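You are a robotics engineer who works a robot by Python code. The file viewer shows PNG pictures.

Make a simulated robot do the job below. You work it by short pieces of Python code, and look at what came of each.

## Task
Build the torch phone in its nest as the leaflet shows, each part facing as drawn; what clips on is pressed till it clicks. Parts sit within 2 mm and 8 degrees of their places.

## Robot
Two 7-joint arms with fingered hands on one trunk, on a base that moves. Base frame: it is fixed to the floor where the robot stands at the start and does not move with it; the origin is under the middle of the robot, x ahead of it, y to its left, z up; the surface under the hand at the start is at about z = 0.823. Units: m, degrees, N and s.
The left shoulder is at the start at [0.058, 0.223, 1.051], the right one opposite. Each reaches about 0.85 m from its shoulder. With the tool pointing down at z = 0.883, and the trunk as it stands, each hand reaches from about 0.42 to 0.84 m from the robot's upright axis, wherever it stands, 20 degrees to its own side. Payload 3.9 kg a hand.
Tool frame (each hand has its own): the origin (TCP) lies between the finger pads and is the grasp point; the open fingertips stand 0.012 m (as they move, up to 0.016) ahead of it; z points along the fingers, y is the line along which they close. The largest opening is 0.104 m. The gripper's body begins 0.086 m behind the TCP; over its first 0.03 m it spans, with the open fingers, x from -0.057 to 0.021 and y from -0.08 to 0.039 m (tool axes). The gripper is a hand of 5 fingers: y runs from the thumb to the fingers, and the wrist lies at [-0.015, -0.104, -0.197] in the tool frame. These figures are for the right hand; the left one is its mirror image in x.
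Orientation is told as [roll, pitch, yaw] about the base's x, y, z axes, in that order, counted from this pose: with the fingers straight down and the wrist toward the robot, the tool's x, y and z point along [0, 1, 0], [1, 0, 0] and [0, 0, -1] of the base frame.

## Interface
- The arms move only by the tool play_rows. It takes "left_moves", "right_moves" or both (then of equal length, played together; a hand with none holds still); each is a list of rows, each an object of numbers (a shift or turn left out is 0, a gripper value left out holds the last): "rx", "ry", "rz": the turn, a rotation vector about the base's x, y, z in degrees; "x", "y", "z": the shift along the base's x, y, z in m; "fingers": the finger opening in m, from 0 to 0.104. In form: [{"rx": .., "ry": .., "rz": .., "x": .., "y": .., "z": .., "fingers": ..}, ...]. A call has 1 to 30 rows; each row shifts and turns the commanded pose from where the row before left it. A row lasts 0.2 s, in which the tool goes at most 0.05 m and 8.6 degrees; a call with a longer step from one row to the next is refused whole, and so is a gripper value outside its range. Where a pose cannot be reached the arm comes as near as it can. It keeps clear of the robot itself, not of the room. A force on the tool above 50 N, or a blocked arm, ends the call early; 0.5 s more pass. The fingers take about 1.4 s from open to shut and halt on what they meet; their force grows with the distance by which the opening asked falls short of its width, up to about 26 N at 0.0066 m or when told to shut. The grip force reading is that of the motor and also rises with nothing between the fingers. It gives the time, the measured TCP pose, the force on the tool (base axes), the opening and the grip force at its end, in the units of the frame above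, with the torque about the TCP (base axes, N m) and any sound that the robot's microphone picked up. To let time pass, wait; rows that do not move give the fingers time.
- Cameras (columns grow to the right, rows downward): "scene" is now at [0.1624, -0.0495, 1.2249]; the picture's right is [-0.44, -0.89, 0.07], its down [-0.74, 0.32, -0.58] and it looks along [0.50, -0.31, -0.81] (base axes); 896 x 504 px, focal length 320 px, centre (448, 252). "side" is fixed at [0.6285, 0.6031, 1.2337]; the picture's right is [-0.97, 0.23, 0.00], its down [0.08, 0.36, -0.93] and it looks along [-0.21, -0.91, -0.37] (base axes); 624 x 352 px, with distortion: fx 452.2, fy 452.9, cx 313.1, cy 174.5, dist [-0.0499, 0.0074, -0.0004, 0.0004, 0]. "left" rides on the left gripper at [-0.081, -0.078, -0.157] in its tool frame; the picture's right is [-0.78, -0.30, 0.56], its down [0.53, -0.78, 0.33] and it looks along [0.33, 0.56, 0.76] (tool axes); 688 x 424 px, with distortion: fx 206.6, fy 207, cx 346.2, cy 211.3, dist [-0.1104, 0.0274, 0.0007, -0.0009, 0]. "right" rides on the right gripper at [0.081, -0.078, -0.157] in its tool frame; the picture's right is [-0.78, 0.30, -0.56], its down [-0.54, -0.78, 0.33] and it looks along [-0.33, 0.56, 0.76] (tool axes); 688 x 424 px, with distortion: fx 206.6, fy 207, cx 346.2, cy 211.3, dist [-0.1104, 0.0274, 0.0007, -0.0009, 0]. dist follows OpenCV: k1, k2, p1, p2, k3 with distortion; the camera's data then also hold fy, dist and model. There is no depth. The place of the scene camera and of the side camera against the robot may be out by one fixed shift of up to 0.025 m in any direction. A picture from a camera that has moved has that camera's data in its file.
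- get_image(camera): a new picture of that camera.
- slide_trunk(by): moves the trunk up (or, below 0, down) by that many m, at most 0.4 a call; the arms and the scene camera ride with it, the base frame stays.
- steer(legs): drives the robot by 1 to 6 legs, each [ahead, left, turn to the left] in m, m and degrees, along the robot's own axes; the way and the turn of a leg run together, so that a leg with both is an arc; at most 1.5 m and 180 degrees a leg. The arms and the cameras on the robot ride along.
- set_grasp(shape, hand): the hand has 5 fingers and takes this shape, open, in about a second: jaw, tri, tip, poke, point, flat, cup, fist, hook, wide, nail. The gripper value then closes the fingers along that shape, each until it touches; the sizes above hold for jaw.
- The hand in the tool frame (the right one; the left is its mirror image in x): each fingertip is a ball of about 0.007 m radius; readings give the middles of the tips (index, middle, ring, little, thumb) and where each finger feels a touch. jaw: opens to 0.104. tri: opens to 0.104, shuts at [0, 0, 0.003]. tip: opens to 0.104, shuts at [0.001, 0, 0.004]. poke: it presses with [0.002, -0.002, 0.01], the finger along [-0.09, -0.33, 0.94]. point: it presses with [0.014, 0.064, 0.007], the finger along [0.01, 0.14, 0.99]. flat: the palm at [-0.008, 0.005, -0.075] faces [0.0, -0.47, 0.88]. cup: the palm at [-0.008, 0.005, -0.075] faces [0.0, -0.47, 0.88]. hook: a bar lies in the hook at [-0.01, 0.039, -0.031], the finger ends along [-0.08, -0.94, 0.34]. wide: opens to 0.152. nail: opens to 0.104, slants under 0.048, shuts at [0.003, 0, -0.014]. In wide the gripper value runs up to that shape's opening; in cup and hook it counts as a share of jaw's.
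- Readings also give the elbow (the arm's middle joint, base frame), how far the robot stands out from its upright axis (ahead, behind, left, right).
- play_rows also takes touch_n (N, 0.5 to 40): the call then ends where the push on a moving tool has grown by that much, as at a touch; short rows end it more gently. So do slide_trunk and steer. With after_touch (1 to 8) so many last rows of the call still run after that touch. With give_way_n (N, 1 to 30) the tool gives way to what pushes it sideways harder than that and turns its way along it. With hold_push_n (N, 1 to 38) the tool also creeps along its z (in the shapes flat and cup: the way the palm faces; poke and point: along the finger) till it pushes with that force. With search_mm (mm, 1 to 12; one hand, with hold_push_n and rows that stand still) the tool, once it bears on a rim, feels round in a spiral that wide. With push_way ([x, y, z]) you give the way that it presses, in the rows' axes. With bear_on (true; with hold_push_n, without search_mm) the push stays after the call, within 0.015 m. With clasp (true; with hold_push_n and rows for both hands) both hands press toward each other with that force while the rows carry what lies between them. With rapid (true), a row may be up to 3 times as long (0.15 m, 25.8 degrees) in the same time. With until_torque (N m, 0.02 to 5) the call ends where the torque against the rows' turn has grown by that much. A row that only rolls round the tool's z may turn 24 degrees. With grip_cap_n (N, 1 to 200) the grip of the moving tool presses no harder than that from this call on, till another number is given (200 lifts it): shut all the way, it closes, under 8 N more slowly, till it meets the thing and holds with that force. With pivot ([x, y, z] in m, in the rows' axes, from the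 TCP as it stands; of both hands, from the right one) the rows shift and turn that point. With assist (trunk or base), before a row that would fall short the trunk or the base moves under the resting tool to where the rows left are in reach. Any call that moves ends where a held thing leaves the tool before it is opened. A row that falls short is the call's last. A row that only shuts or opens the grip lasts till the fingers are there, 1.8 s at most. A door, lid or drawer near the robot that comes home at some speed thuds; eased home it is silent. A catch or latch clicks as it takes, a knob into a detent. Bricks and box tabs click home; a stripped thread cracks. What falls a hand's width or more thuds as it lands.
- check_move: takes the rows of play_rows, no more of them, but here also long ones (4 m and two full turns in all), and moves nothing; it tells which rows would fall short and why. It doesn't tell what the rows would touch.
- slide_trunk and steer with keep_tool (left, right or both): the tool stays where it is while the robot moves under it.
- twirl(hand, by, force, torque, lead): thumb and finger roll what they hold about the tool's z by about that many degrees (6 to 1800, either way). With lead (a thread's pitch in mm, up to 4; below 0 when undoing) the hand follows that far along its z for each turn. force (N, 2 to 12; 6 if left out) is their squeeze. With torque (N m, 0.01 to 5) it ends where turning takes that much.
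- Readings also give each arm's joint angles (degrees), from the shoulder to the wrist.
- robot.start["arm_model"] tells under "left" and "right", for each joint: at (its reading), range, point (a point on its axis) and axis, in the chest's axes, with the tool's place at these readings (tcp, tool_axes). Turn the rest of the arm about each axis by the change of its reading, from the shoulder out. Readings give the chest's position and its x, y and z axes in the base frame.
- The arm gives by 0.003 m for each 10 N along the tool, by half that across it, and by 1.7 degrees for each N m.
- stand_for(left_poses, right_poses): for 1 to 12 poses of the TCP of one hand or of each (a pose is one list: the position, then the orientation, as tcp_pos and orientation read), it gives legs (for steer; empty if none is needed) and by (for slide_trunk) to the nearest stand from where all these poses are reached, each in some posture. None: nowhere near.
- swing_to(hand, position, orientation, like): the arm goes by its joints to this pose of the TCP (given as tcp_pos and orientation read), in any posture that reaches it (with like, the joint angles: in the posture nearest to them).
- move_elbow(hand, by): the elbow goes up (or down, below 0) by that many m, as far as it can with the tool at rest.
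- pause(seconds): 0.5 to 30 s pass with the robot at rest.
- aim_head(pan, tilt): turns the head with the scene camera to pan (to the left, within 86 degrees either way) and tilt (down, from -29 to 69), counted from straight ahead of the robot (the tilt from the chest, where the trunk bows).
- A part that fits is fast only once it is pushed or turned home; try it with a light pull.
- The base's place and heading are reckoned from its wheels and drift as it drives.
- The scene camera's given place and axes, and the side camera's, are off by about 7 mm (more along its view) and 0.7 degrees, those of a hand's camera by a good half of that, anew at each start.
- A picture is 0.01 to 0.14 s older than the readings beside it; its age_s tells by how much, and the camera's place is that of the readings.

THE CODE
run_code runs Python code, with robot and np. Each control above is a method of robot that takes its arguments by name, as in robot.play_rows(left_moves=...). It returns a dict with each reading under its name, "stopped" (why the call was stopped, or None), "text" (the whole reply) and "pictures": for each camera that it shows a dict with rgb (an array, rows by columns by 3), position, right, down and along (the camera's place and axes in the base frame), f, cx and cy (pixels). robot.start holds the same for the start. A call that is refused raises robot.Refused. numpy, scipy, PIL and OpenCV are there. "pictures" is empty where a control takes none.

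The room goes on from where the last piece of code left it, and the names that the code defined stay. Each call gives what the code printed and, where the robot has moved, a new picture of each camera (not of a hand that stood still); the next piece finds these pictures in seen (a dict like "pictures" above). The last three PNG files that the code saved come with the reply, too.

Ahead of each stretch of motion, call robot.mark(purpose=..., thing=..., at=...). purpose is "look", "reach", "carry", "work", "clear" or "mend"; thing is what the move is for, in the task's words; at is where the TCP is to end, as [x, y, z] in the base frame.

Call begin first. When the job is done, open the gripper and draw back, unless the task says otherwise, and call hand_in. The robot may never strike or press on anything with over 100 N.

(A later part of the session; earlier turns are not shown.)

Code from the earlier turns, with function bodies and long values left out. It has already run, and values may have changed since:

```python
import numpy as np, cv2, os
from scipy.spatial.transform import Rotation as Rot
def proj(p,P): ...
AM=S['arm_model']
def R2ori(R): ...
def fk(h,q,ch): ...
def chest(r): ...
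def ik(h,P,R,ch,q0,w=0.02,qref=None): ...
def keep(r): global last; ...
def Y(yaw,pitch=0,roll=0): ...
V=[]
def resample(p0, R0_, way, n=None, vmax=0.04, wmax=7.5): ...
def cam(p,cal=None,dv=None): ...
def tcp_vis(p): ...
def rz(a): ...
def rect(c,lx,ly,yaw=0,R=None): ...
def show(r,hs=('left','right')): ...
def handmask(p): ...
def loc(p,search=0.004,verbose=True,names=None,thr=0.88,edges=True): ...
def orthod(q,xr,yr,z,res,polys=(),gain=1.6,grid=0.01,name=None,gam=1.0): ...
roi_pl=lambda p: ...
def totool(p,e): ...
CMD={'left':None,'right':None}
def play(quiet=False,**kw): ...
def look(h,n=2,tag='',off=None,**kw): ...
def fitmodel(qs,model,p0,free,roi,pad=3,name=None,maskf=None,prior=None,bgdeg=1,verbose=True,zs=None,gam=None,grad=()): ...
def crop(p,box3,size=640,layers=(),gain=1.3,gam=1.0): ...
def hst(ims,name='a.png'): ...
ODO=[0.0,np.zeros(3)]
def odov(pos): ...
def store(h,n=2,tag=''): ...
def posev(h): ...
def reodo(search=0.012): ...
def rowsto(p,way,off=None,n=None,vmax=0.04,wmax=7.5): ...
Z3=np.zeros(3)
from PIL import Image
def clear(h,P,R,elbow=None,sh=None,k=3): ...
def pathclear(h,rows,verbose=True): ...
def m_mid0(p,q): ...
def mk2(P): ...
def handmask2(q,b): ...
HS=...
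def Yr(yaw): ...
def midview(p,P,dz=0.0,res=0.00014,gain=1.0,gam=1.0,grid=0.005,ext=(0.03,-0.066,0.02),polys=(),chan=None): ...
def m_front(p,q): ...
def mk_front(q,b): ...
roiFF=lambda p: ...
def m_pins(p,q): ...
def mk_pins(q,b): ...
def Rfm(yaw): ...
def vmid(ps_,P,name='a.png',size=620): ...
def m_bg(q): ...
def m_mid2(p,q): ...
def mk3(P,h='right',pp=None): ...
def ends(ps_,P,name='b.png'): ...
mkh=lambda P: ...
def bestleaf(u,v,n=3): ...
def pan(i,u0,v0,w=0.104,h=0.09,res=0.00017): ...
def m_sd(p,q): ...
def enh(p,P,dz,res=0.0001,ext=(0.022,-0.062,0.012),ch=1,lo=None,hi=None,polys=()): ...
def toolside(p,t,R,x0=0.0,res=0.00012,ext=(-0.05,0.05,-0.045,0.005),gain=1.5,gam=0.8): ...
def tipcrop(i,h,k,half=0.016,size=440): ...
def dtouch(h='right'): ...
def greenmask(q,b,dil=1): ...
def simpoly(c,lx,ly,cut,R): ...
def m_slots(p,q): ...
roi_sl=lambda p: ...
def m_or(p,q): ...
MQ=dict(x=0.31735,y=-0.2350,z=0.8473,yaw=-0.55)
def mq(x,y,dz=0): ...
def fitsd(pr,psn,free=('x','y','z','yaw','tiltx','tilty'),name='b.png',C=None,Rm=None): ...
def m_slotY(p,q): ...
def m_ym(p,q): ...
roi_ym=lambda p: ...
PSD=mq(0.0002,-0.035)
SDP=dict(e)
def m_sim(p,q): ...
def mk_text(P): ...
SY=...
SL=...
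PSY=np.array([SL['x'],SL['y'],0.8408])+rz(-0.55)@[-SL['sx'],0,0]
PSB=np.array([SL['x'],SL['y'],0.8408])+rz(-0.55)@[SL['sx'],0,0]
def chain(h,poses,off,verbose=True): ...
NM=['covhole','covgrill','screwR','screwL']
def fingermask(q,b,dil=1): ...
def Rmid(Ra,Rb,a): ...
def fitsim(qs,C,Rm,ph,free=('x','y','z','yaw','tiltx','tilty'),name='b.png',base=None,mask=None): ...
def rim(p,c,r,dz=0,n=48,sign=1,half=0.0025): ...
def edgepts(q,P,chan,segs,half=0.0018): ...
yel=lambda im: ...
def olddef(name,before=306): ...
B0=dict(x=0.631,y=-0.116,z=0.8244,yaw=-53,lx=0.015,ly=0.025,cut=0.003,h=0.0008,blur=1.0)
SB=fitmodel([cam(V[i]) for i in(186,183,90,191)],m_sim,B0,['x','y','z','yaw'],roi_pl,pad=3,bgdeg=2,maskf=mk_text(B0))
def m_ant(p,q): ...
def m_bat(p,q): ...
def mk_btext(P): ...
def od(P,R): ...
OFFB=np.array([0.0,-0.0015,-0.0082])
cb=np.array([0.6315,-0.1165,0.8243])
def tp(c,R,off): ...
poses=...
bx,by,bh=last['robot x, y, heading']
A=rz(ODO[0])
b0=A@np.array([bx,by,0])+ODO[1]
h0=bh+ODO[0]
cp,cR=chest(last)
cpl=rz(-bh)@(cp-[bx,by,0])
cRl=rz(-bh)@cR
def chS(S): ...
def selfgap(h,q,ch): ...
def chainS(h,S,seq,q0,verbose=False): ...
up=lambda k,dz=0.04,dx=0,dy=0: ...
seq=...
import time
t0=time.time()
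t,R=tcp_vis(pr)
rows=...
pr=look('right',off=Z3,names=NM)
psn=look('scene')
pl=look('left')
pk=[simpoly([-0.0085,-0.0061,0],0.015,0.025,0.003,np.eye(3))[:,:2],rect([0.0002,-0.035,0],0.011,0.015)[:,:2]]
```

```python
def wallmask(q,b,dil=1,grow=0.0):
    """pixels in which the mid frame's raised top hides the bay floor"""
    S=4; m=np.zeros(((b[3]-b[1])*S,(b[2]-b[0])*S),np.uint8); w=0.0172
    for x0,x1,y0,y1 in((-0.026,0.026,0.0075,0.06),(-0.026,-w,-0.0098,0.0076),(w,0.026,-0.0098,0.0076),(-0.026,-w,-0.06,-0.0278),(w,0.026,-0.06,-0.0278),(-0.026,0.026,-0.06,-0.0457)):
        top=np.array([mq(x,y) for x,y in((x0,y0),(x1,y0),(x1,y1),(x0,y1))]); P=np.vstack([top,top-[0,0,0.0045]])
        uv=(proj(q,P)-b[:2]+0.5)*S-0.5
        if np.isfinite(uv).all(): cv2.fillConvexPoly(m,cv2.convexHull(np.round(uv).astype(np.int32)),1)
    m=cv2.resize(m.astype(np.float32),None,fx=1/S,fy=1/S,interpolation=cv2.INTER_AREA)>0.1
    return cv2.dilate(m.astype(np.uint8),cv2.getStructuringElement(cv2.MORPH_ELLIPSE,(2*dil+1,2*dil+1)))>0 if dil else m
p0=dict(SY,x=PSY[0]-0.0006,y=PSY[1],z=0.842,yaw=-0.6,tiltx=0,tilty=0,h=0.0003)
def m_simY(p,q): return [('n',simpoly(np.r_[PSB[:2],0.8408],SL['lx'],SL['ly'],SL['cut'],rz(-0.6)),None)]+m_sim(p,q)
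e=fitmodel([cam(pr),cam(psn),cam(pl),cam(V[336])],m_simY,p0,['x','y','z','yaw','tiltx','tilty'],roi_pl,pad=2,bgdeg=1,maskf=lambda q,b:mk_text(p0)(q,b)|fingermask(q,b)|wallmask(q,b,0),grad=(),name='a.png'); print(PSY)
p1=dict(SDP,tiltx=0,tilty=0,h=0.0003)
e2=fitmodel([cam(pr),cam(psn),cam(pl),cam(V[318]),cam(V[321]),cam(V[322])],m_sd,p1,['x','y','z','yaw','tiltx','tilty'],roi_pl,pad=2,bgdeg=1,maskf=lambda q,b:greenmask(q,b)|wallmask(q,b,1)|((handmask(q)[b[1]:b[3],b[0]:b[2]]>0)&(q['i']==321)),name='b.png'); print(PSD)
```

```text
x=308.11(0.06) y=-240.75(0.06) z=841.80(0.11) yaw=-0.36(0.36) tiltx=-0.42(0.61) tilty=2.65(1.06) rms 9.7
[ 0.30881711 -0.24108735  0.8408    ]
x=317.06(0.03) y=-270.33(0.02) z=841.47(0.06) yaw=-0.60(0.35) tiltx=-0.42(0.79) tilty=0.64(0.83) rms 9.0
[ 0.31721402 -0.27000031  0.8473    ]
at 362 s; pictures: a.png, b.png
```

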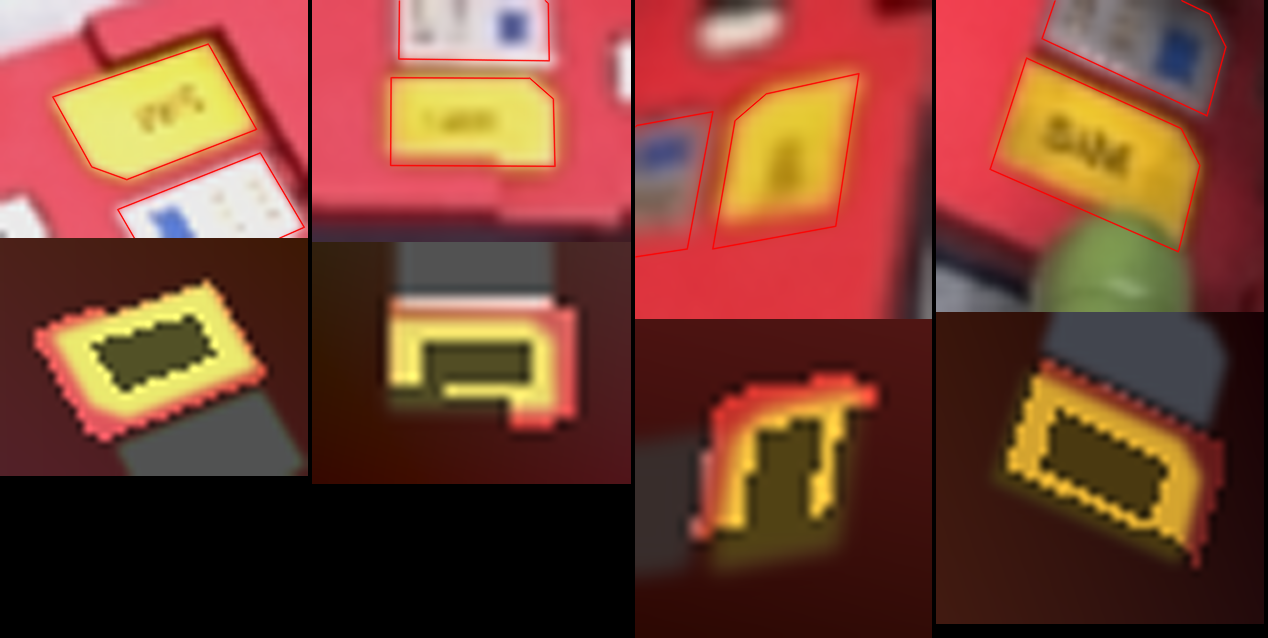

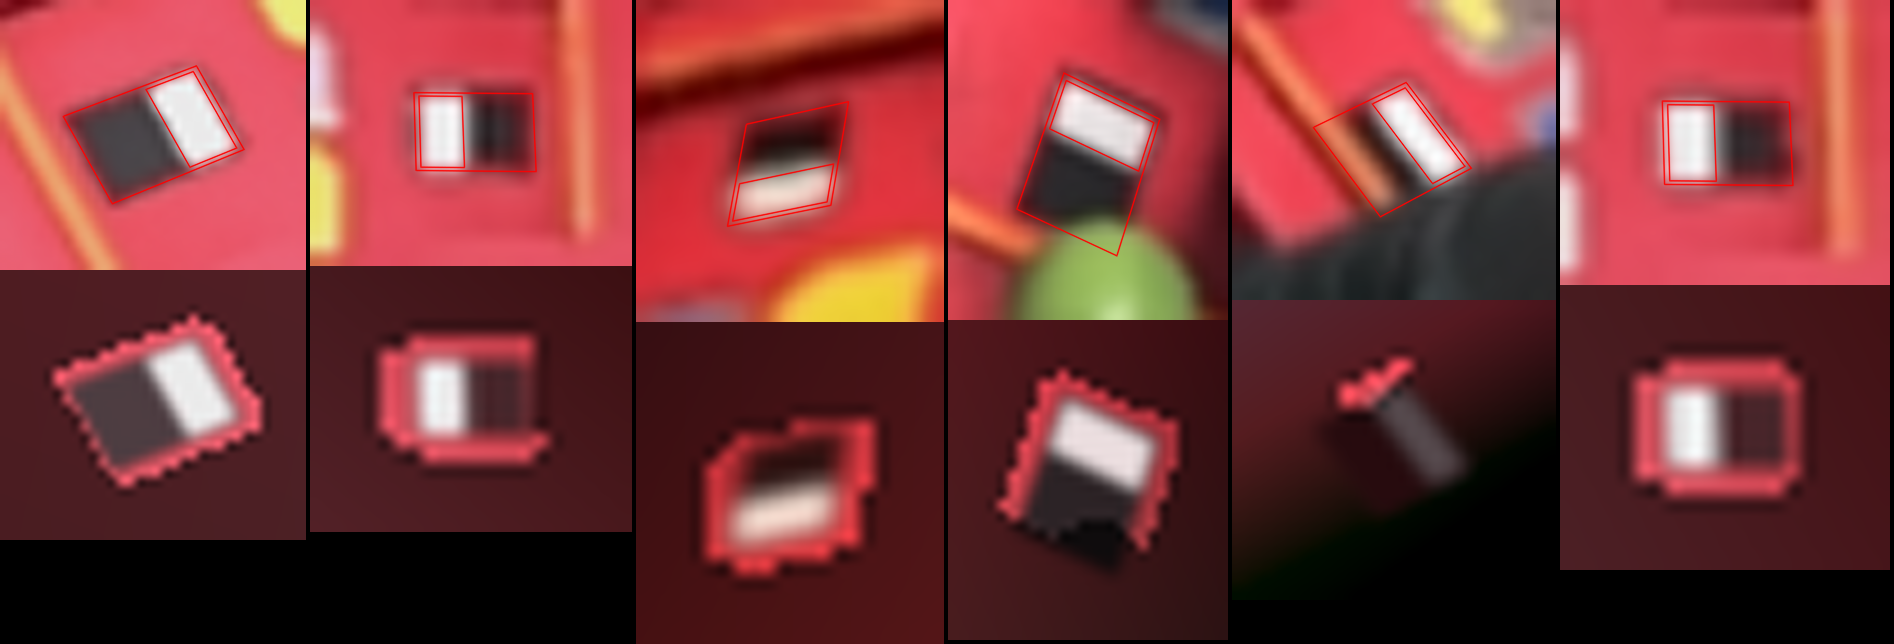

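```python
YP=dict(e); SDP=dict(e2)
S1=(0.025,-0.13,-30); ok=True
for a in np.linspace(0,1,5):
    S=(b0[0]+(S1[0]-b0[0])*a,b0[1]+(S1[1]-b0[1])*a,h0+(S1[2]-h0)*a); o=[]
    for h in('left','right'):
        P,R,pts,_=fk(h,last[h+'_joint angles'],chS(S)); c=clear(h,P,R,pts[3],k=1)[0]; o+=[np.round(P,3),np.round(pts[3],2),c]; ok&=c[0]>25
    print(a,*o)
if ok:
    robot.mark(purpose='reach',thing='blue SIM card',at=[0.631,-0.119,0.816])
    r=keep(robot.steer(legs=[[0.0315,0.0963,-30.0]])); show(r)
    CMD['left']=None; CMD['right']=None
    print(last['robot x, y, heading'])
```

```text
0.0 [0.349 0.004 0.93 ] [0.09 0.32 1.09] (116, 'table', 'thumbIP') [ 0.413 -0.208  0.887] [ 0.3  -0.53  1.08] (74, 'table', 'thumbIP')
0.25 [ 0.388 -0.026  0.93 ] [0.17 0.32 1.09] (116, 'table', 'thumbIP') [ 0.424 -0.245  0.887] [ 0.27 -0.55  1.08] (70, 'leaflet', 'thumb')
0.5 [ 0.42 -0.06  0.93] [0.25 0.31 1.09] (116, 'table', 'thumbIP') [ 0.427 -0.281  0.887] [ 0.23 -0.57  1.08] (71, 'leaflet', 'thumb')
0.75 [ 0.445 -0.095  0.93 ] [0.33 0.29 1.09] (91, 'leaflet', 'index') [ 0.423 -0.316  0.887] [ 0.19 -0.57  1.08] (74, 'table', 'thumbIP')
1.0 [ 0.462 -0.131  0.93 ] [0.4  0.27 1.09] (69, 'leaflet', 'knuckles') [ 0.411 -0.347  0.887] [ 0.15 -0.57  1.08] (74, 'table', 'thumbIP')
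t=364.2 stopped=None
 left pos [0.4553, -0.125, 0.93] ori [0.0, -0.2, -78.5] F [0.1, 0.2, 0.2] meanF None gap 0.0124 grip 0.0
   tips [-0.0032, 0.0123, -0.0129] [-0.0015, -0.0141, -0.0155] touch None
 right pos [0.4109, -0.342, 0.8857] ori [0.4, -0.1, 90.9] F [-1.1, 0.5, 0.0] meanF None gap 0.0199 grip 0.0
   tips [0.004, 0.0168, -0.0126] [0.0015, -0.018, -0.0153] touch None
[0.0148, -0.1311, -28.7]
at 364 s; pictures: scene, right, left, side
```

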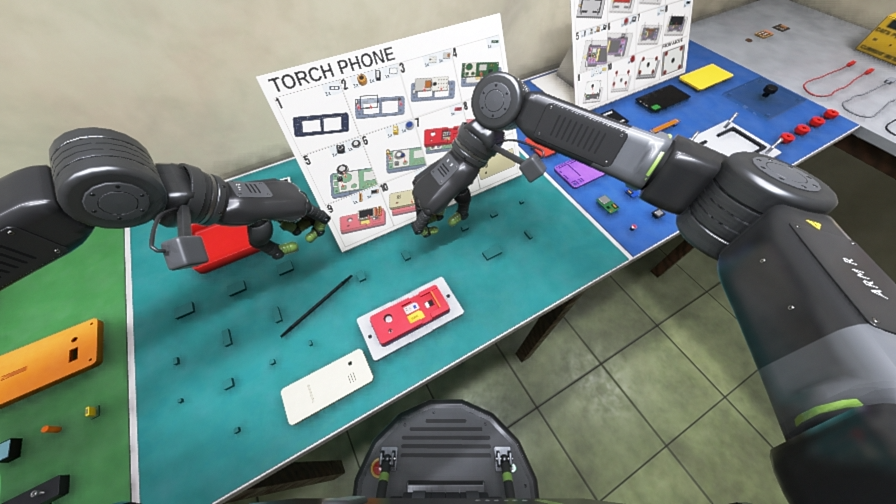

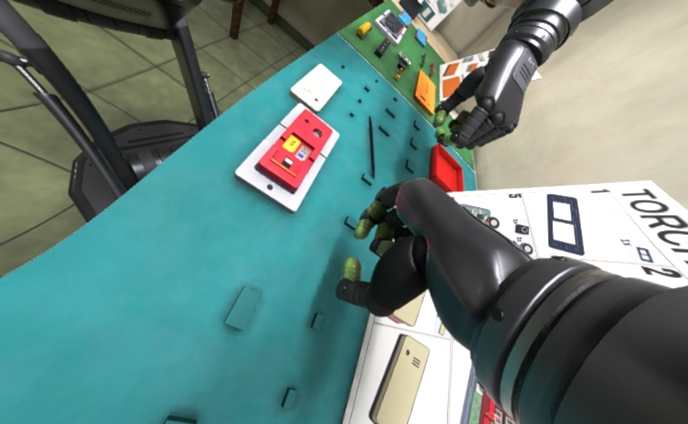

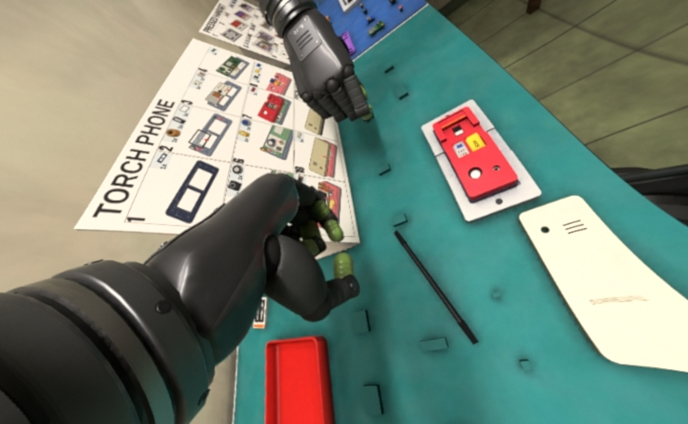

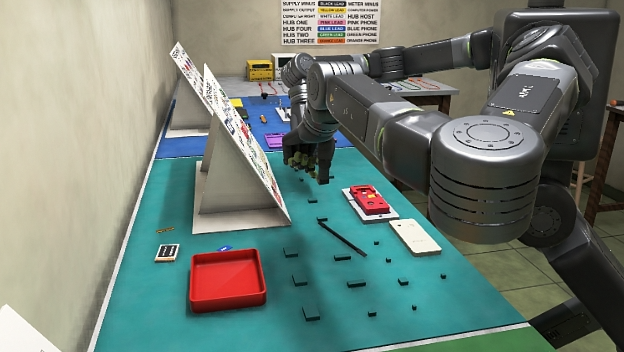

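```python
psn=reodo()
pl=look('left',off=Z3); pr=look('right',off=Z3)
RB=Y(-53.2,1.0,-13)
t,R=tcp_vis(pl); c0=t+R@OFFB
way=[(np.array([0.53,-0.110,0.90]),Y(-68,0.5,-6),0.021),(np.array([0.615,-0.113,0.862]),Y(-55,1,-12),0.021),(cb+[0,0,0.022],RB,0.021),(cb+[0,0,0.010],RB,0.021)]
rows=rowsto(pl,way,off=OFFB,vmax=0.035); print(len(rows)); pathclear('left',rows)
print(robot.check_move(left_moves=rows)['text'][:600])
# tray edge
T_=np.array([[0.575,-0.066,0.849],[0.688,-0.066,0.849],[0.688,0.075,0.849],[0.575,0.075,0.849]])
Image.fromarray(orthod(cam(V[90]),(0.55,0.72),(-0.16,0.0),0.849,0.0003,polys=[T_],gain=1.2)).save('a.png')
```

```text
view 341 scene n 26 med 0.08 max 0.33 edges 0 0.00 [-0.06  0.03 -1.31] [ 9.8  2.4 -0.2] ['screwL', 'screwR', 'covhole', 'covgrill', 'spudL', 'spudR']
view 341 scene n 26 med 0.09 max 0.33 edges 80 0.11 [-0.06  0.01 -1.31] [ 9.7  2.5 -0.4] ['screwL', 'screwR', 'covhole', 'covgrill', 'spudL', 'spudR']
odo yaw -1.31 shift at cam [9.6 1.9 0. ]
view 342 left n 0 med 0.00 max 0.00 edges 32 0.06 [-0.05  0.   -1.28] [12.4 -6.8 -0.6] []
  tcp [ 0.4672 -0.1352  0.9284] [-0.09, -0.2, -79.86] point [ 0.46716 -0.1352   0.92843] vis-cmd [0. 0. 0.]
view 343 right n 1 med 0.03 max 0.03 edges 32 0.09 [-0.11  0.04 -0.96] [ 0.7 -4.3 -0.7] []
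  tcp [ 0.4136 -0.349   0.8848] [0.3, -0.02, 89.96] point [ 0.41364 -0.34899  0.88481] vis-cmd [0. 0. 0.]
6
0 [ 0.494 -0.121  0.914] [ 52  73 -52 123  80 -57   3] 0 [0.38 0.28 1.09] [(35, 'leaflet', 'index'), (98, 'supp1', 'PIP')]
1 [ 0.522 -0.11   0.897] [ 50  73 -53 118  82 -55   2] 0 [0.38 0.28 1.09] [(17, 'leaflet', 'PIP'), (84, 'table', 'thumbIP')]
2 [ 0.552 -0.108  0.883] [ 50  71 -53 111  83 -54   2] 0 [0.38 0.27 1.08] [(17, 'leaflet', 'PIP'), (69, 'table', 'thumbIP')]
3 [ 0.583 -0.11   0.869] [ 50  68 -53 104  83 -53   2] 0 [0.39 0.26 1.07] [(45, 'leaflet', 'knuckles'), (56, 'table', 'thumbIP')]
4 [ 0.614 -0.111  0.855] [ 50  64 -53  96  84 -53   1] 0 [0.4  0.25 1.06] [(42, 'table', 'thumbIP'), (75, 'leaflet', 'knuckles')]
5 [ 0.63  -0.115  0.828] [ 49  61 -54  90  84 -51  -1] 0 [0.4  0.24 1.04] [(14, 'table', 'thumbIP'), (94, 'leaflet', 'cam')]
every row is in reach
left fingertips at the last pose, as now bent (base frame): [[0.626, -0.116, 0.841], [0.631, -0.091, 0.871], [0.643, -0.078, 0.877], [0.652, -0.07, 0.88], [0.61, -0.094, 0.843]]
at 364 s; pictures: scene, side, a.png
```

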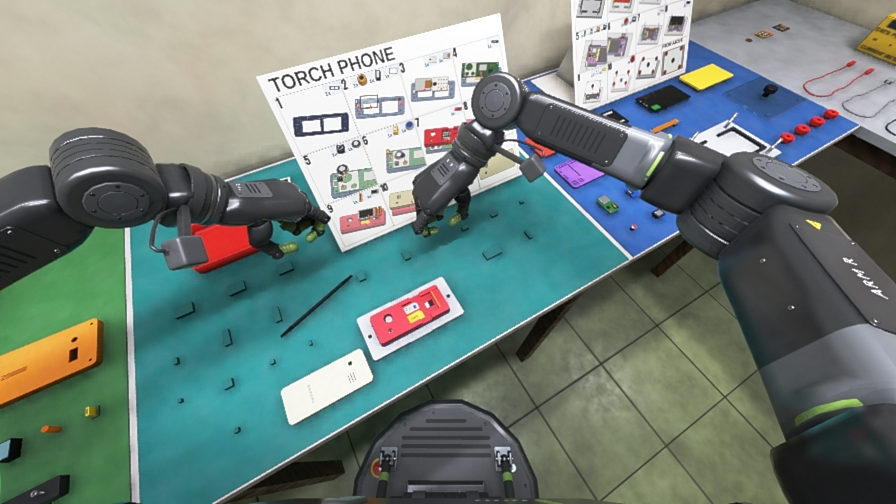

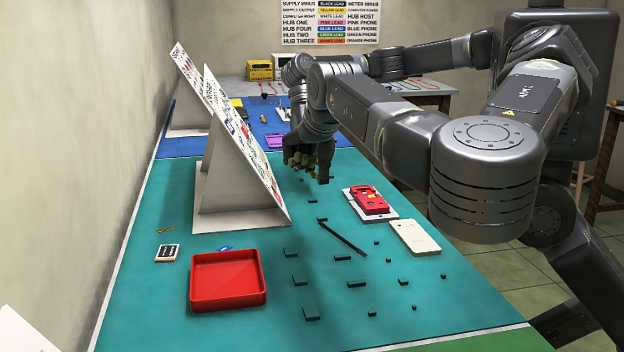

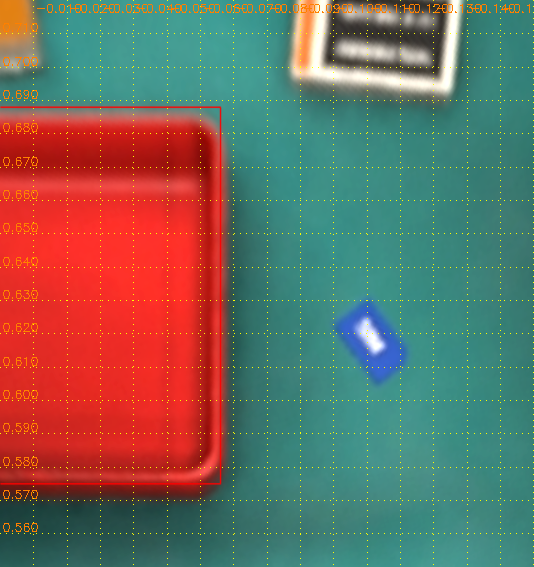

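```python
print(ODO, np.round(pl['dv0']*1e3,1), np.round(pr['dv0']*1e3,1))
for p in(pl,pr):
    p['dv']=p['dv0'].copy(); loc(p,search=0.012,edges=False); loc(p); print(tcp_vis(p)[0],posev(p['cam'])[0])
Image.fromarray(np.hstack([orthod(cam(p),(0.24,0.40),(-0.33,-0.10),0.8337,0.0003,gain=1.0,polys=[rect([0.3171,-0.2349,0.8337],0.078,0.162,yaw=-0.4)]) for p in(pl,pr)])).save('a.png')
```

```text
[-1.3147093699214287, array([0.01405197, 0.00432033, 0.        ])] [  0.    0.  -22.9  12.4  -3.9   0. ] [  0.    0.  -22.9   4.2  -3.    0. ]
view 342 left n 15 med 0.15 max 0.43 edges 0 0.00 [-0.05 -0.08 -1.19] [ 6.2 -6.5 -0.2] ['screwL', 'covhole', 'covgrill', 'spudR']
view 342 left n 15 med 0.15 max 0.43 edges 80 0.08 [-0.05 -0.09 -1.19] [ 6.1 -6.6 -0.2] ['screwL', 'covhole', 'covgrill', 'spudR']
[ 0.46124918 -0.13475169  0.92899322] [ 0.46636412 -0.13109317  0.93      ]
view 343 right n 3 med 0.11 max 0.13 edges 0 0.00 [-0.05  0.1  -1.15] [-1.7 -4.7 -0.4] ['screwR', 'covhole']
view 343 right n 3 med 0.07 max 0.20 edges 80 0.08 [-0.13  0.13 -1.15] [-1.6 -4.6 -0. ] ['screwR', 'covhole']
[ 0.41137572 -0.34967948  0.88538534] [ 0.41699696 -0.34701733  0.8857    ]
at 364 s; pictures: a.png
```

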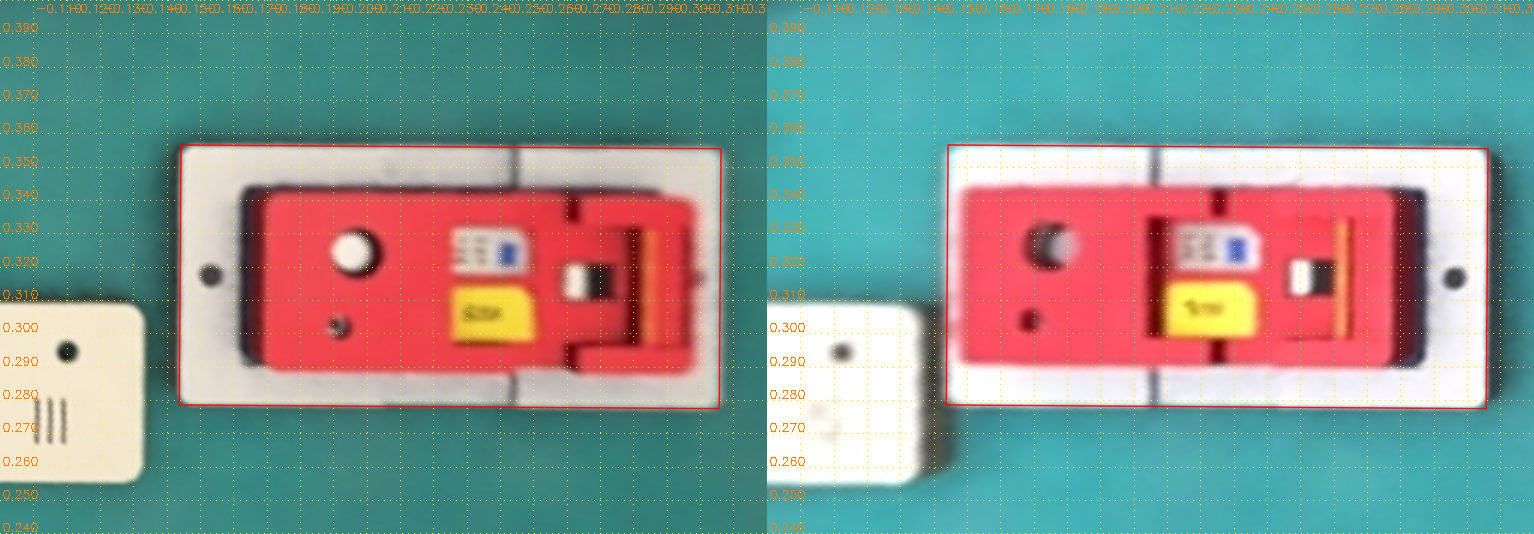

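```python
DVSC=psn['dv'].copy()
ODO[0]=-1.17
ODO[1]=np.mean([cam(p)['position']-rz(ODO[0])@cam(p,None,np.zeros(6))['position'] for p in(pl,pr)],0)*[1,1,0]; print(ODO)
_store1=store
def store(h,n=2,tag=''):
    p=_store1(h,n,tag)
    if h=='scene' and DVSC is not None: p['dv0']=DVSC.copy(); p['dv']=DVSC.copy()
    return p
for p in(pl,pr):
    p['dv0']=odov(cam(p,None,np.zeros(6))['position']); loc(p); print(np.round((tcp_vis(p)[0]-posev(p['cam'])[0])*1e3,1))
CMD['left']=None; CMD['right']=None
way=[(np.array([0.53,-0.098,0.905]),Y(-66,0.5,-6),0.021),(np.array([0.615,-0.110,0.872]),Y(-55,1,-12),0.021),(cb+[0,-0.001,0.024],RB,0.021),(cb+[0,-0.001,0.012],RB,0.021)]
rows=rowsto(pl,way,off=OFFB,vmax=0.032); print(len(rows)); m=min(pathclear('left',rows)[:-1])
if m>20:
    r=play(left_moves=rows,grip_cap_n=5)
    pl=look('left',off=OFFB)
    e=fitmodel([cam(pl)],m_sim,dict(SB,x=0.6315,y=-0.1165,z=0.8243),['x','y','yaw'],roi_pl,pad=3,bgdeg=2,maskf=lambda q,b:mk_text(B0)(q,b)|fingermask(q,b),grad=('b',),name='b.png')
```

```text
[-1.17, array([ 0.00735734,  0.00135652, -0.        ])]
view 342 left n 15 med 0.16 max 0.42 edges 80 0.08 [-0.04 -0.12 -1.16] [ 5.9 -6.6 -0.3] ['screwL', 'covhole', 'covgrill', 'spudR']
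[ 1.1 -1.8 -1. ]
view 343 right n 3 med 0.05 max 0.19 edges 80 0.09 [-0.08  0.09 -1.16] [-1.8 -4.7 -0.3] ['screwR', 'covhole']
[ 0.1 -0.7 -0.5]
7
0 [ 0.485 -0.12   0.918] [ 52  73 -52 124  81 -58   3] 0 [0.38 0.28 1.09] [(44, 'leaflet', 'index'), (104, 'supp1', 'PIP')]
1 [ 0.511 -0.107  0.906] [ 50  75 -52 120  82 -55   2] 0 [0.37 0.29 1.09] [(30, 'leaflet', 'knuckles'), (93, 'table', 'thumbIP')]
2 [ 0.537 -0.099  0.894] [ 50  74 -52 114  84 -54   2] 0 [0.37 0.28 1.09] [(20, 'leaflet', 'PIP'), (81, 'table', 'thumbIP')]
3 [ 0.566 -0.103  0.883] [ 50  70 -52 107  84 -54   1] 0 [0.38 0.27 1.08] [(32, 'leaflet', 'PIP'), (70, 'table', 'thumbIP')]
4 [ 0.595 -0.108  0.872] [ 51  67 -53 100  85 -54   1] 0 [0.39 0.26 1.07] [(55, 'leaflet', 'knuckles'), (59, 'table', 'thumbIP')]
5 [ 0.619 -0.113  0.856] [ 51  63 -53  93  85 -54   0] 0 [0.4  0.24 1.06] [(43, 'table', 'thumbIP'), (78, 'leaflet', 'knuckles')]
6 [ 0.63  -0.118  0.829] [ 50  60 -54  88  85 -51  -2] 0 [0.4  0.23 1.04] [(16, 'table', 'thumbIP'), (92, 'leaflet', 'cam')]
at 364 s; pictures: none, as the robot has not moved
```

```python
r=play(left_moves=rows,grip_cap_n=5)
pl=look('left',off=OFFB)
e=fitmodel([cam(pl)],m_sim,dict(SB,x=0.6315,y=-0.1165,z=0.8243),['x','y','yaw'],roi_pl,pad=3,bgdeg=2,maskf=lambda q,b:mk_text(B0)(q,b)|fingermask(q,b),grad=('b',),name='b.png')
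```

```text
t=366.5 stopped=None
 left pos [0.6244, -0.1066, 0.8272] ori [-13.1, 1.3, -52.0] F [-0.2, 0.5, 0.4] meanF None gap 0.0198 grip 0.0
   tips [-0.0025, 0.0163, -0.0134] [-0.0025, -0.019, -0.015] touch None
view 344 left n 0 med 0.00 max 0.00 edges 0 0.00 [ 0.    0.   -1.17] [ 5.6 -9.7  0. ] []
  tcp [ 0.6286 -0.1204  0.8289] [-13.15, 1.28, -53.13] point [ 0.62935 -0.11824  0.83693] vis-cmd [0. 0. 0.]
x=630.00(0.15) y=-117.97(0.12) yaw=-52.39(0.82) rms 3.6
at 367 s; pictures: scene, left, side, b.png
```

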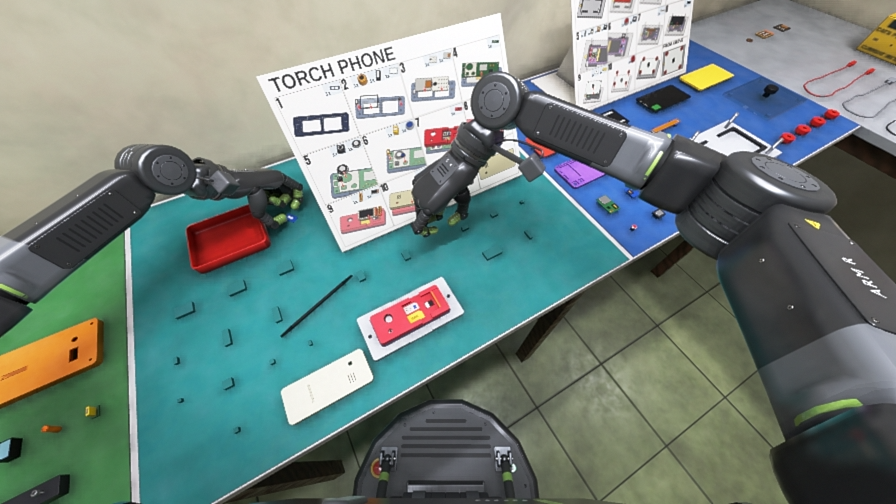

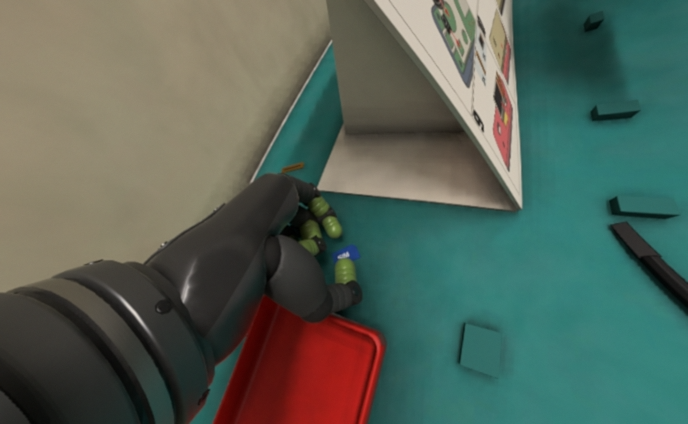

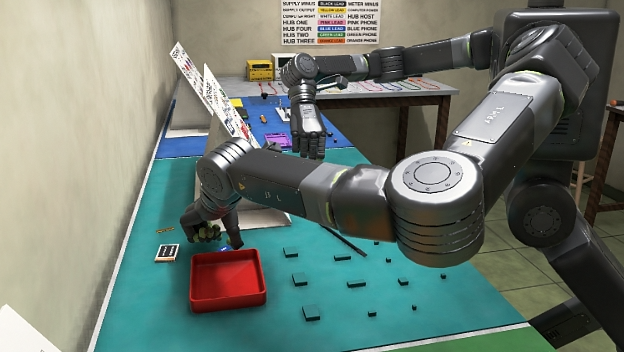

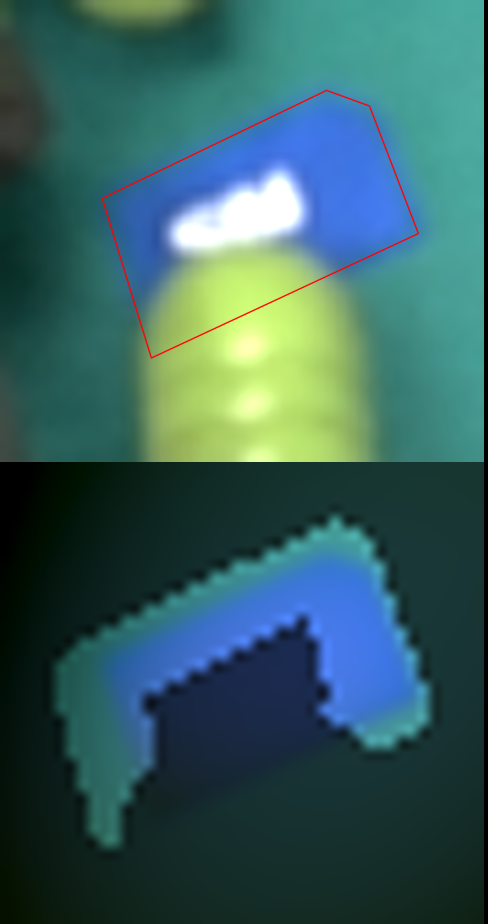

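```python
t,R=tcp_vis(pl); sh=np.array([0.6315-e['x'],-0.1165-e['y'],0])
bx_=np.array([0.61,-0.085,0.845])+np.array([[a,b,c] for a in(-.04,.04) for b in(-.04,.04) for c in(-0.02,0.03)])
psn=look('scene')
# tray's near rim seen by the left camera, at its top height
im=orthod(cam(pl),(0.56,0.70),(-0.15,-0.04),0.849,0.0002,gain=1.3)
hst([im,crop(psn,bx_,size=600,gain=1.4)],'a.png')
print(t+R@[0,-0.037,-0.021], t+R@[0,-0.04,-0.04])
```

```text
view 345 scene n 26 med 0.11 max 0.31 edges 80 0.11 [-0.08  0.   -1.32] [ 8.9  2.6 -0.3] ['screwL', 'screwR', 'covhole', 'covgrill', 'spudL', 'spudR']
[ 0.61055239 -0.08831969  0.85018612] [ 0.6124602  -0.08365706  0.86875007]
at 367 s; pictures: a.png
```

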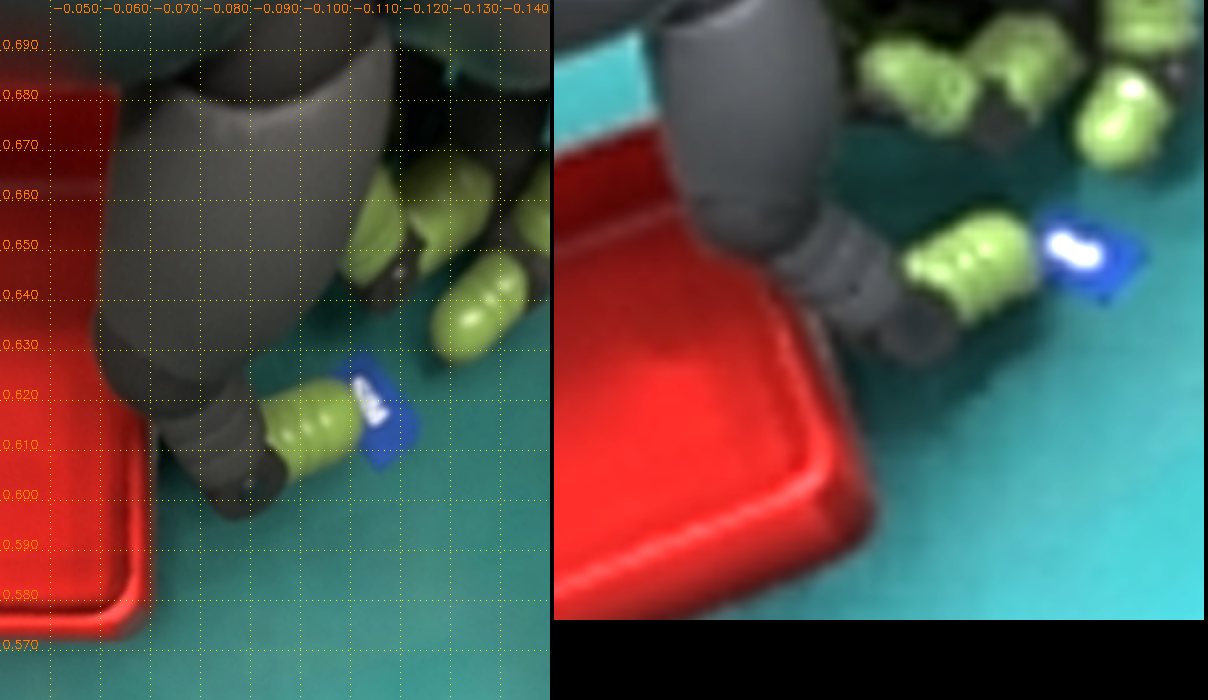

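```python
r=play(left_moves=[dict(x=0.0006,y=0.0002,z=-0.007,rz=0.3),dict(z=-0.0035)])
r=play(left_moves=[dict(z=-0.001),dict(),dict(),dict()],hold_push_n=3,push_way=[0,0,-1]); dtouch('left')
```

```text
t=367.2 stopped=None
 left pos [0.6228, -0.1078, 0.8186] ori [-13.2, 1.4, -51.5] F [0.2, -0.3, 0.1] meanF None gap 0.0198 grip 0.0
   tips [-0.0025, 0.0163, -0.0134] [-0.0025, -0.019, -0.015] touch None
t=368.3 stopped=None
 left pos [0.6249, -0.1078, 0.8166] ori [-13.2, 1.1, -51.6] F [0.2, -0.8, 4.4] meanF [-0.08, -0.25, 2.31] gap 0.021 grip 0.1
   tips [-0.003, 0.0169, -0.0138] [-0.0025, -0.019, -0.015] touch [[0.0016, 0.0192, -0.0077], None, None, None, [0.0016, -0.0156, -0.0075]]
   d [4.6 2.3 6.1] [4.1 3.4 7.5]
at 368 s; pictures: scene, left, side
```

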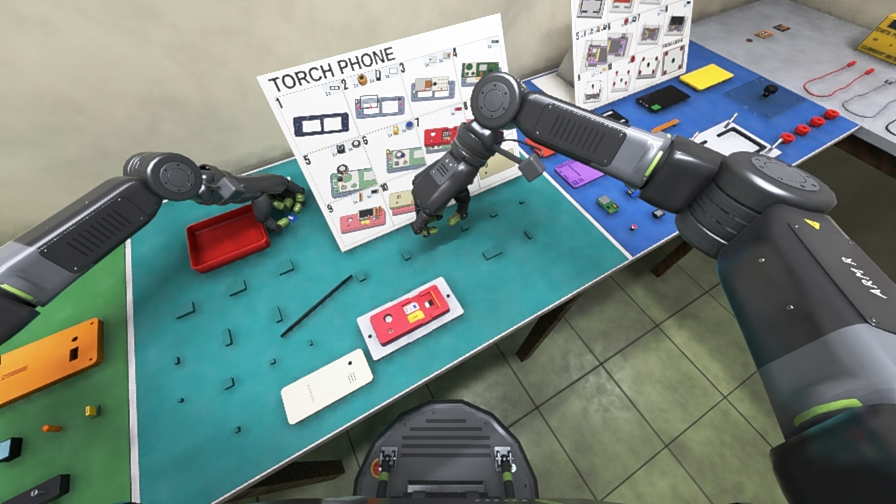

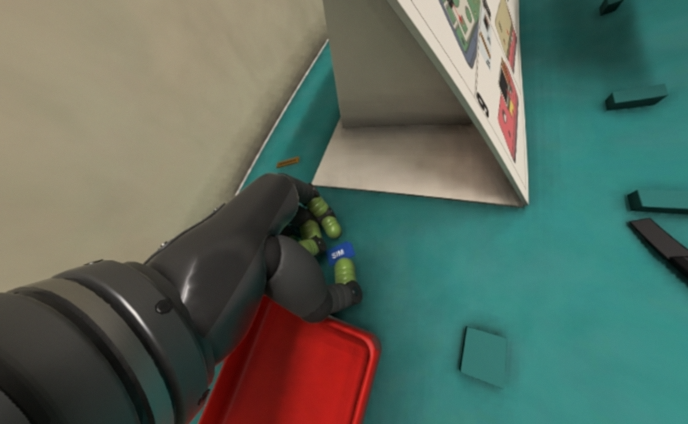

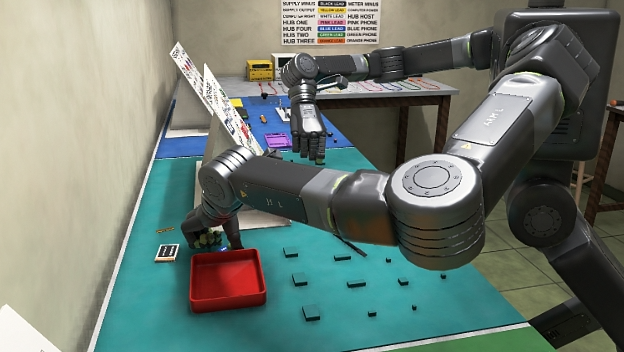

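```python
pl_a=store('left'); 
r=play(left_moves=[dict(fingers=0.0),dict(),dict()],hold_push_n=3,push_way=[0,0,-1],grip_cap_n=2.5); dtouch('left')
pl0=store('left')
if 0.008<last['left_finger_gap']<0.0125:
    robot.mark(purpose='carry',thing='blue SIM card',at=[0.327,-0.243,0.840])
    r=play(left_moves=[dict(z=0.0008),dict(z=0.001),dict(z=0.002),dict(z=0.003)]); dtouch('left')
pl=store('left'); print(tcp_vis(pl0)[0],tcp_vis(pl)[0])
mB=lambda P:(lambda q,b:mk_text(P)(q,b)|fingermask(q,b))
p0=dict(SB,x=0.630,y=-0.118,z=tcp_vis(pl0)[0][2]+0.0083,tiltx=0,tilty=0)
e0=fitmodel([cam(pl0)],m_sim,p0,['x','y','yaw'],roi_pl,pad=3,bgdeg=2,maskf=mB(p0),grad=('b',),name='a.png')
CB,RmB=totool(pl0,e0); print(CB)
e=fitsim([cam(pl)],CB,RmB,pl,base=SB)
```

```text
t=369.5 stopped=None
 left pos [0.6248, -0.1076, 0.8154] ori [-13.2, 1.2, -51.5] F [-0.5, -0.7, 3.1] meanF [0.09, -0.66, 2.95] gap 0.0119 grip 2.6
   tips [-0.0026, 0.0123, -0.0145] [-0.0036, -0.0147, -0.0151] touch [[0.0003, 0.011, -0.008], None, None, None, [0.0015, -0.0091, -0.0076]]
   d [ 2.9 -1.3  6.5] [5.1 5.6 7.5]
t=370.7 stopped=None
 left pos [0.6246, -0.1055, 0.8216] ori [-13.2, 1.3, -51.5] F [-0.1, -0.2, -1.2] meanF None gap 0.01 grip 3.0
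   tips [-0.0028, 0.0103, -0.0135] [-0.0026, -0.0137, -0.0153] touch [[0.0004, 0.0063, -0.0083], None, None, None, [0.0007, -0.0084, -0.0069]]
   d [ 3.2 -4.   5.2] [3.3 5.3 8.4]
[ 0.63023817 -0.11913234  0.81459421] [ 0.62881987 -0.11957094  0.82060167]
x=630.77(0.28) y=-116.77(0.26) yaw=-56.33(1.46) rms 8.0
[-7.50692509e-05 -1.74269305e-03 -8.46838634e-03]
pred {'x': 0.62935, 'y': -0.1172, 'z': 0.8289, 'tiltx': -0.02692, 'tilty': -0.02467, 'yaw': -56.29912}
x=629.03(0.16) y=-117.04(0.09) z=828.80(0.25) yaw=-54.28(0.45) tiltx=-0.45(0.83) tilty=-1.11(1.38) rms 3.0
at 371 s; pictures: scene, left, side, a.png, b.png
```

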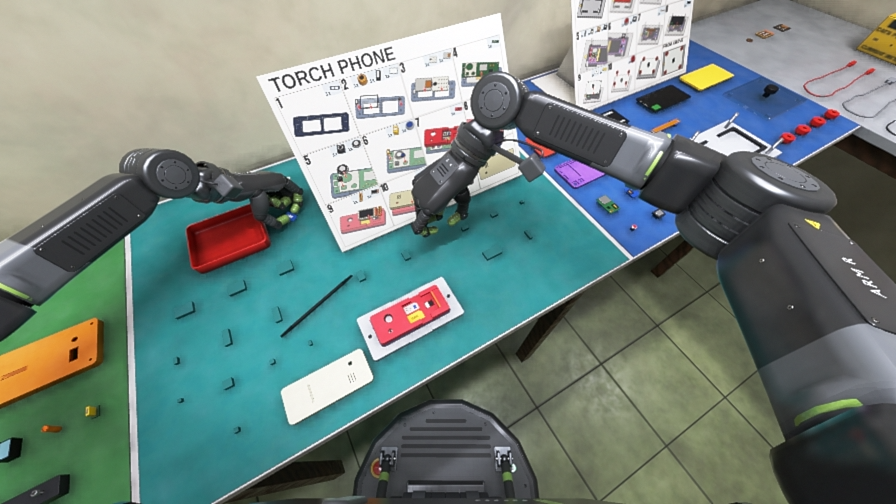

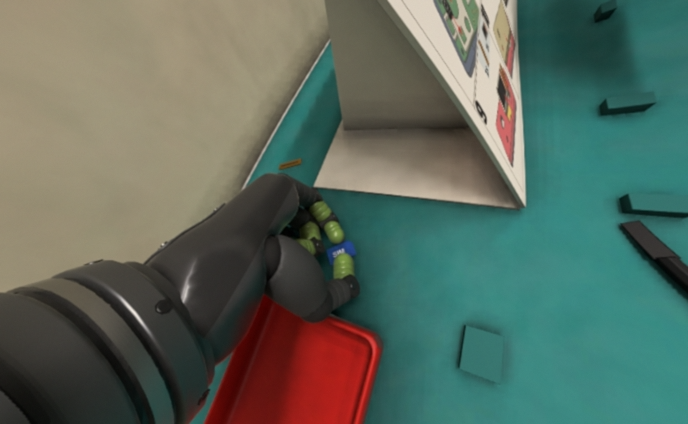

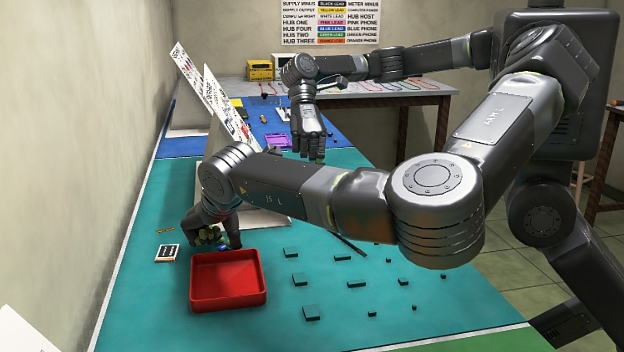

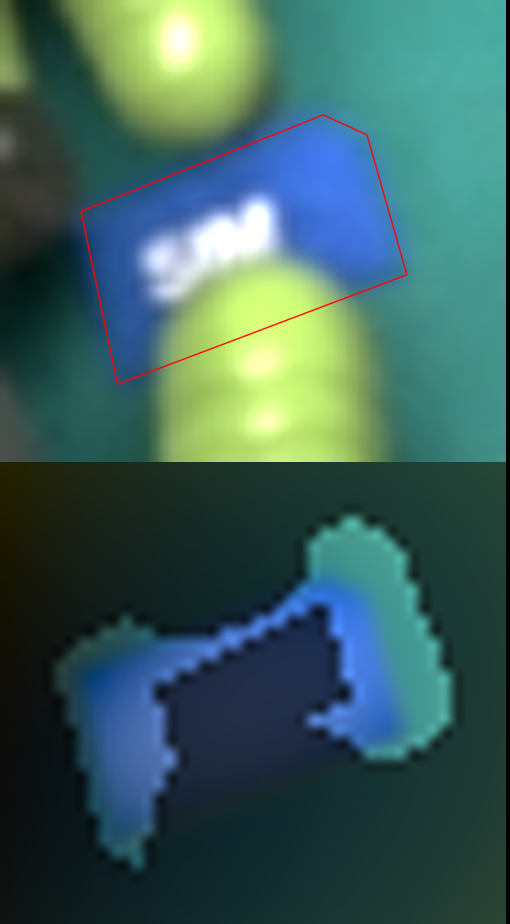

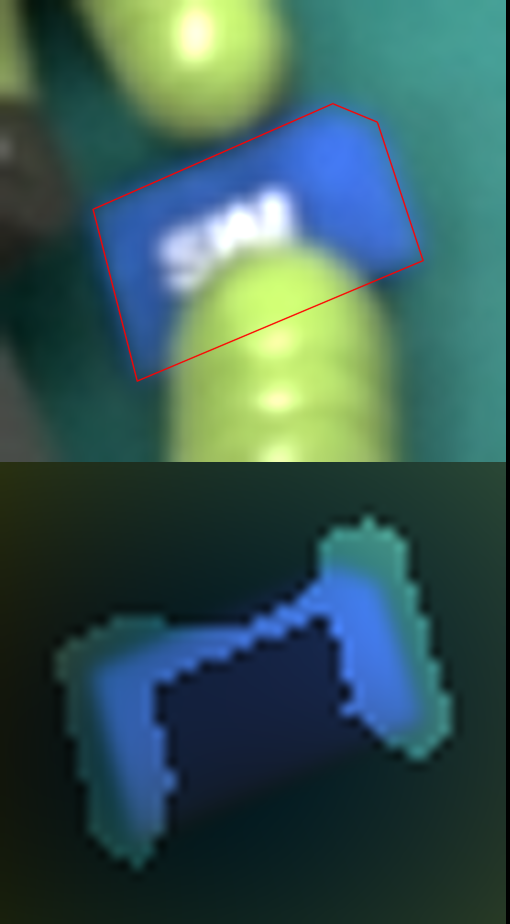

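```python
CB,RmB=totool(pl,dict(e,tiltx=0,tilty=-0.3)); print(CB)
Rt=rz(-0.6)@RmB.T; print(R2ori(Rt))
t,R=tcp_vis(pl); c0=t+R@CB
way=[(c0+[-0.003,0.0,0.016],R),(c0+[-0.025,0.003,0.038],Rmid(R,Rt,0.08)),(np.array([0.50,-0.112,0.868]),Rmid(R,Rt,0.35)),(np.array([0.42,-0.16,0.866]),Rmid(R,Rt,0.62)),(np.r_[PSB[:2]+[0.012,0.011],0.860],Rmid(R,Rt,0.96)),(np.r_[PSB[:2],0.854],Rt)]
rows=rowsto(pl,way,off=CB,vmax=0.028); print(len(rows)); m=pathclear('left',rows)
txt=robot.check_move(left_moves=rows)['text']; print(txt[:700])
```

```text
[-0.00020021 -0.00205781 -0.00833118]
[-13.18577592   1.56667138   1.16205252]
14
0 [ 0.62  -0.116  0.845] [ 49  62 -52  93  82 -53   3] 0 [0.4  0.24 1.05] [(32, 'table', 'thumbIP'), (84, 'leaflet', 'palm')]
1 [ 0.6   -0.114  0.86 ] [ 48  66 -51 101  78 -52  14] 0 [0.39 0.26 1.06] [(46, 'table', 'thumbIP'), (67, 'leaflet', 'knuckles')]
2 [ 0.573 -0.113  0.86 ] [ 45  69 -51 108  71 -51  25] 0 [0.38 0.27 1.07] [(47, 'table', 'thumbIP'), (54, 'leaflet', 'knuckles')]
3 [ 0.547 -0.113  0.86 ] [ 43  71 -51 116  63 -51  37] 0 [0.37 0.28 1.07] [(43, 'leaflet', 'PIP'), (47, 'table', 'thumbIP')]
4 [ 0.521 -0.112  0.861] [ 40  73 -51 122  56 -52  49] 0 [0.37 0.29 1.07] [(31, 'leaflet', 'PIP'), (47, 'table', 'thumbIP')]
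5 [ 0.495 -0.115  0.861] [ 38  73 -51 129  48 -56  59] 0 [0.36 0.29 1.07] [(25, 'leaflet', 'PIP'), (48, 'table', 'thumbIP')]
6 [ 0.473 -0.129  0.86 ] [ 37  70 -51 133  41 -63  69] 0 [0.37 0.28 1.05] [(20, 'leaflet', 'PIP'), (47, 'table', 'thumbIP')]
7 [ 0.45  -0.142  0.86 ] [ 36  65 -52 137  34 -72  77] 0 [0.37 0.26 1.03] [(23, 'leaflet', 'index'), (46, 'table', 'thumbIP')]
8 [ 0.428 -0.156  0.859] [ 36  59 -54 140  28 -82  83] 0 [0.38 0.24 1.01] [(36, 'leaflet', 'index'), (46, 'table', 'thumbIP')]
9 [ 0.407 -0.172  0.858] [ 36  52 -56 142  22 -92  89] 0 [0.38 0.21 0.98] [(45, 'table', 'thumbIP'), (52, 'leaflet', 'index')]
10 [ 0.387 -0.189  0.856] [  37   44  -60  142   17 -102   93] 0 [0.38 0.17 0.95] [(43, 'table', 'thumbIP'), (68, 'leaflet', 'index')]
11 [ 0.367 -0.206  0.855] [  37   36  -63  142   11 -111   98] 0 [0.38 0.13 0.93] [(42, 'table', 'thumbIP'), (86, 'leaflet', 'index')]
12 [ 0.347 -0.223  0.853] [  57   32  -85  140   20 -114  122] 0 [0.43 0.08 0.99] [(40, 'table', 'thumbIP'), (104, 'leaflet', 'index')]
13 [ 0.329 -0.24   0.847] [  70   24  -99  137   30 -114  141] 0 [0.45 0.02 1.03] [(34, 'table', 'thumbIP'), (117, 'leaflet', 'PIP')]
every row is in reach
left fingertips at the last pose, as now bent (base frame): [[0.337, -0.236, 0.86], [0.322, -0.216, 0.895], [0.32, -0.199, 0.9], [0.318, -0.187, 0.903], [0.312, -0.237, 0.862]]
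at 371 s; pictures: scene, side
```

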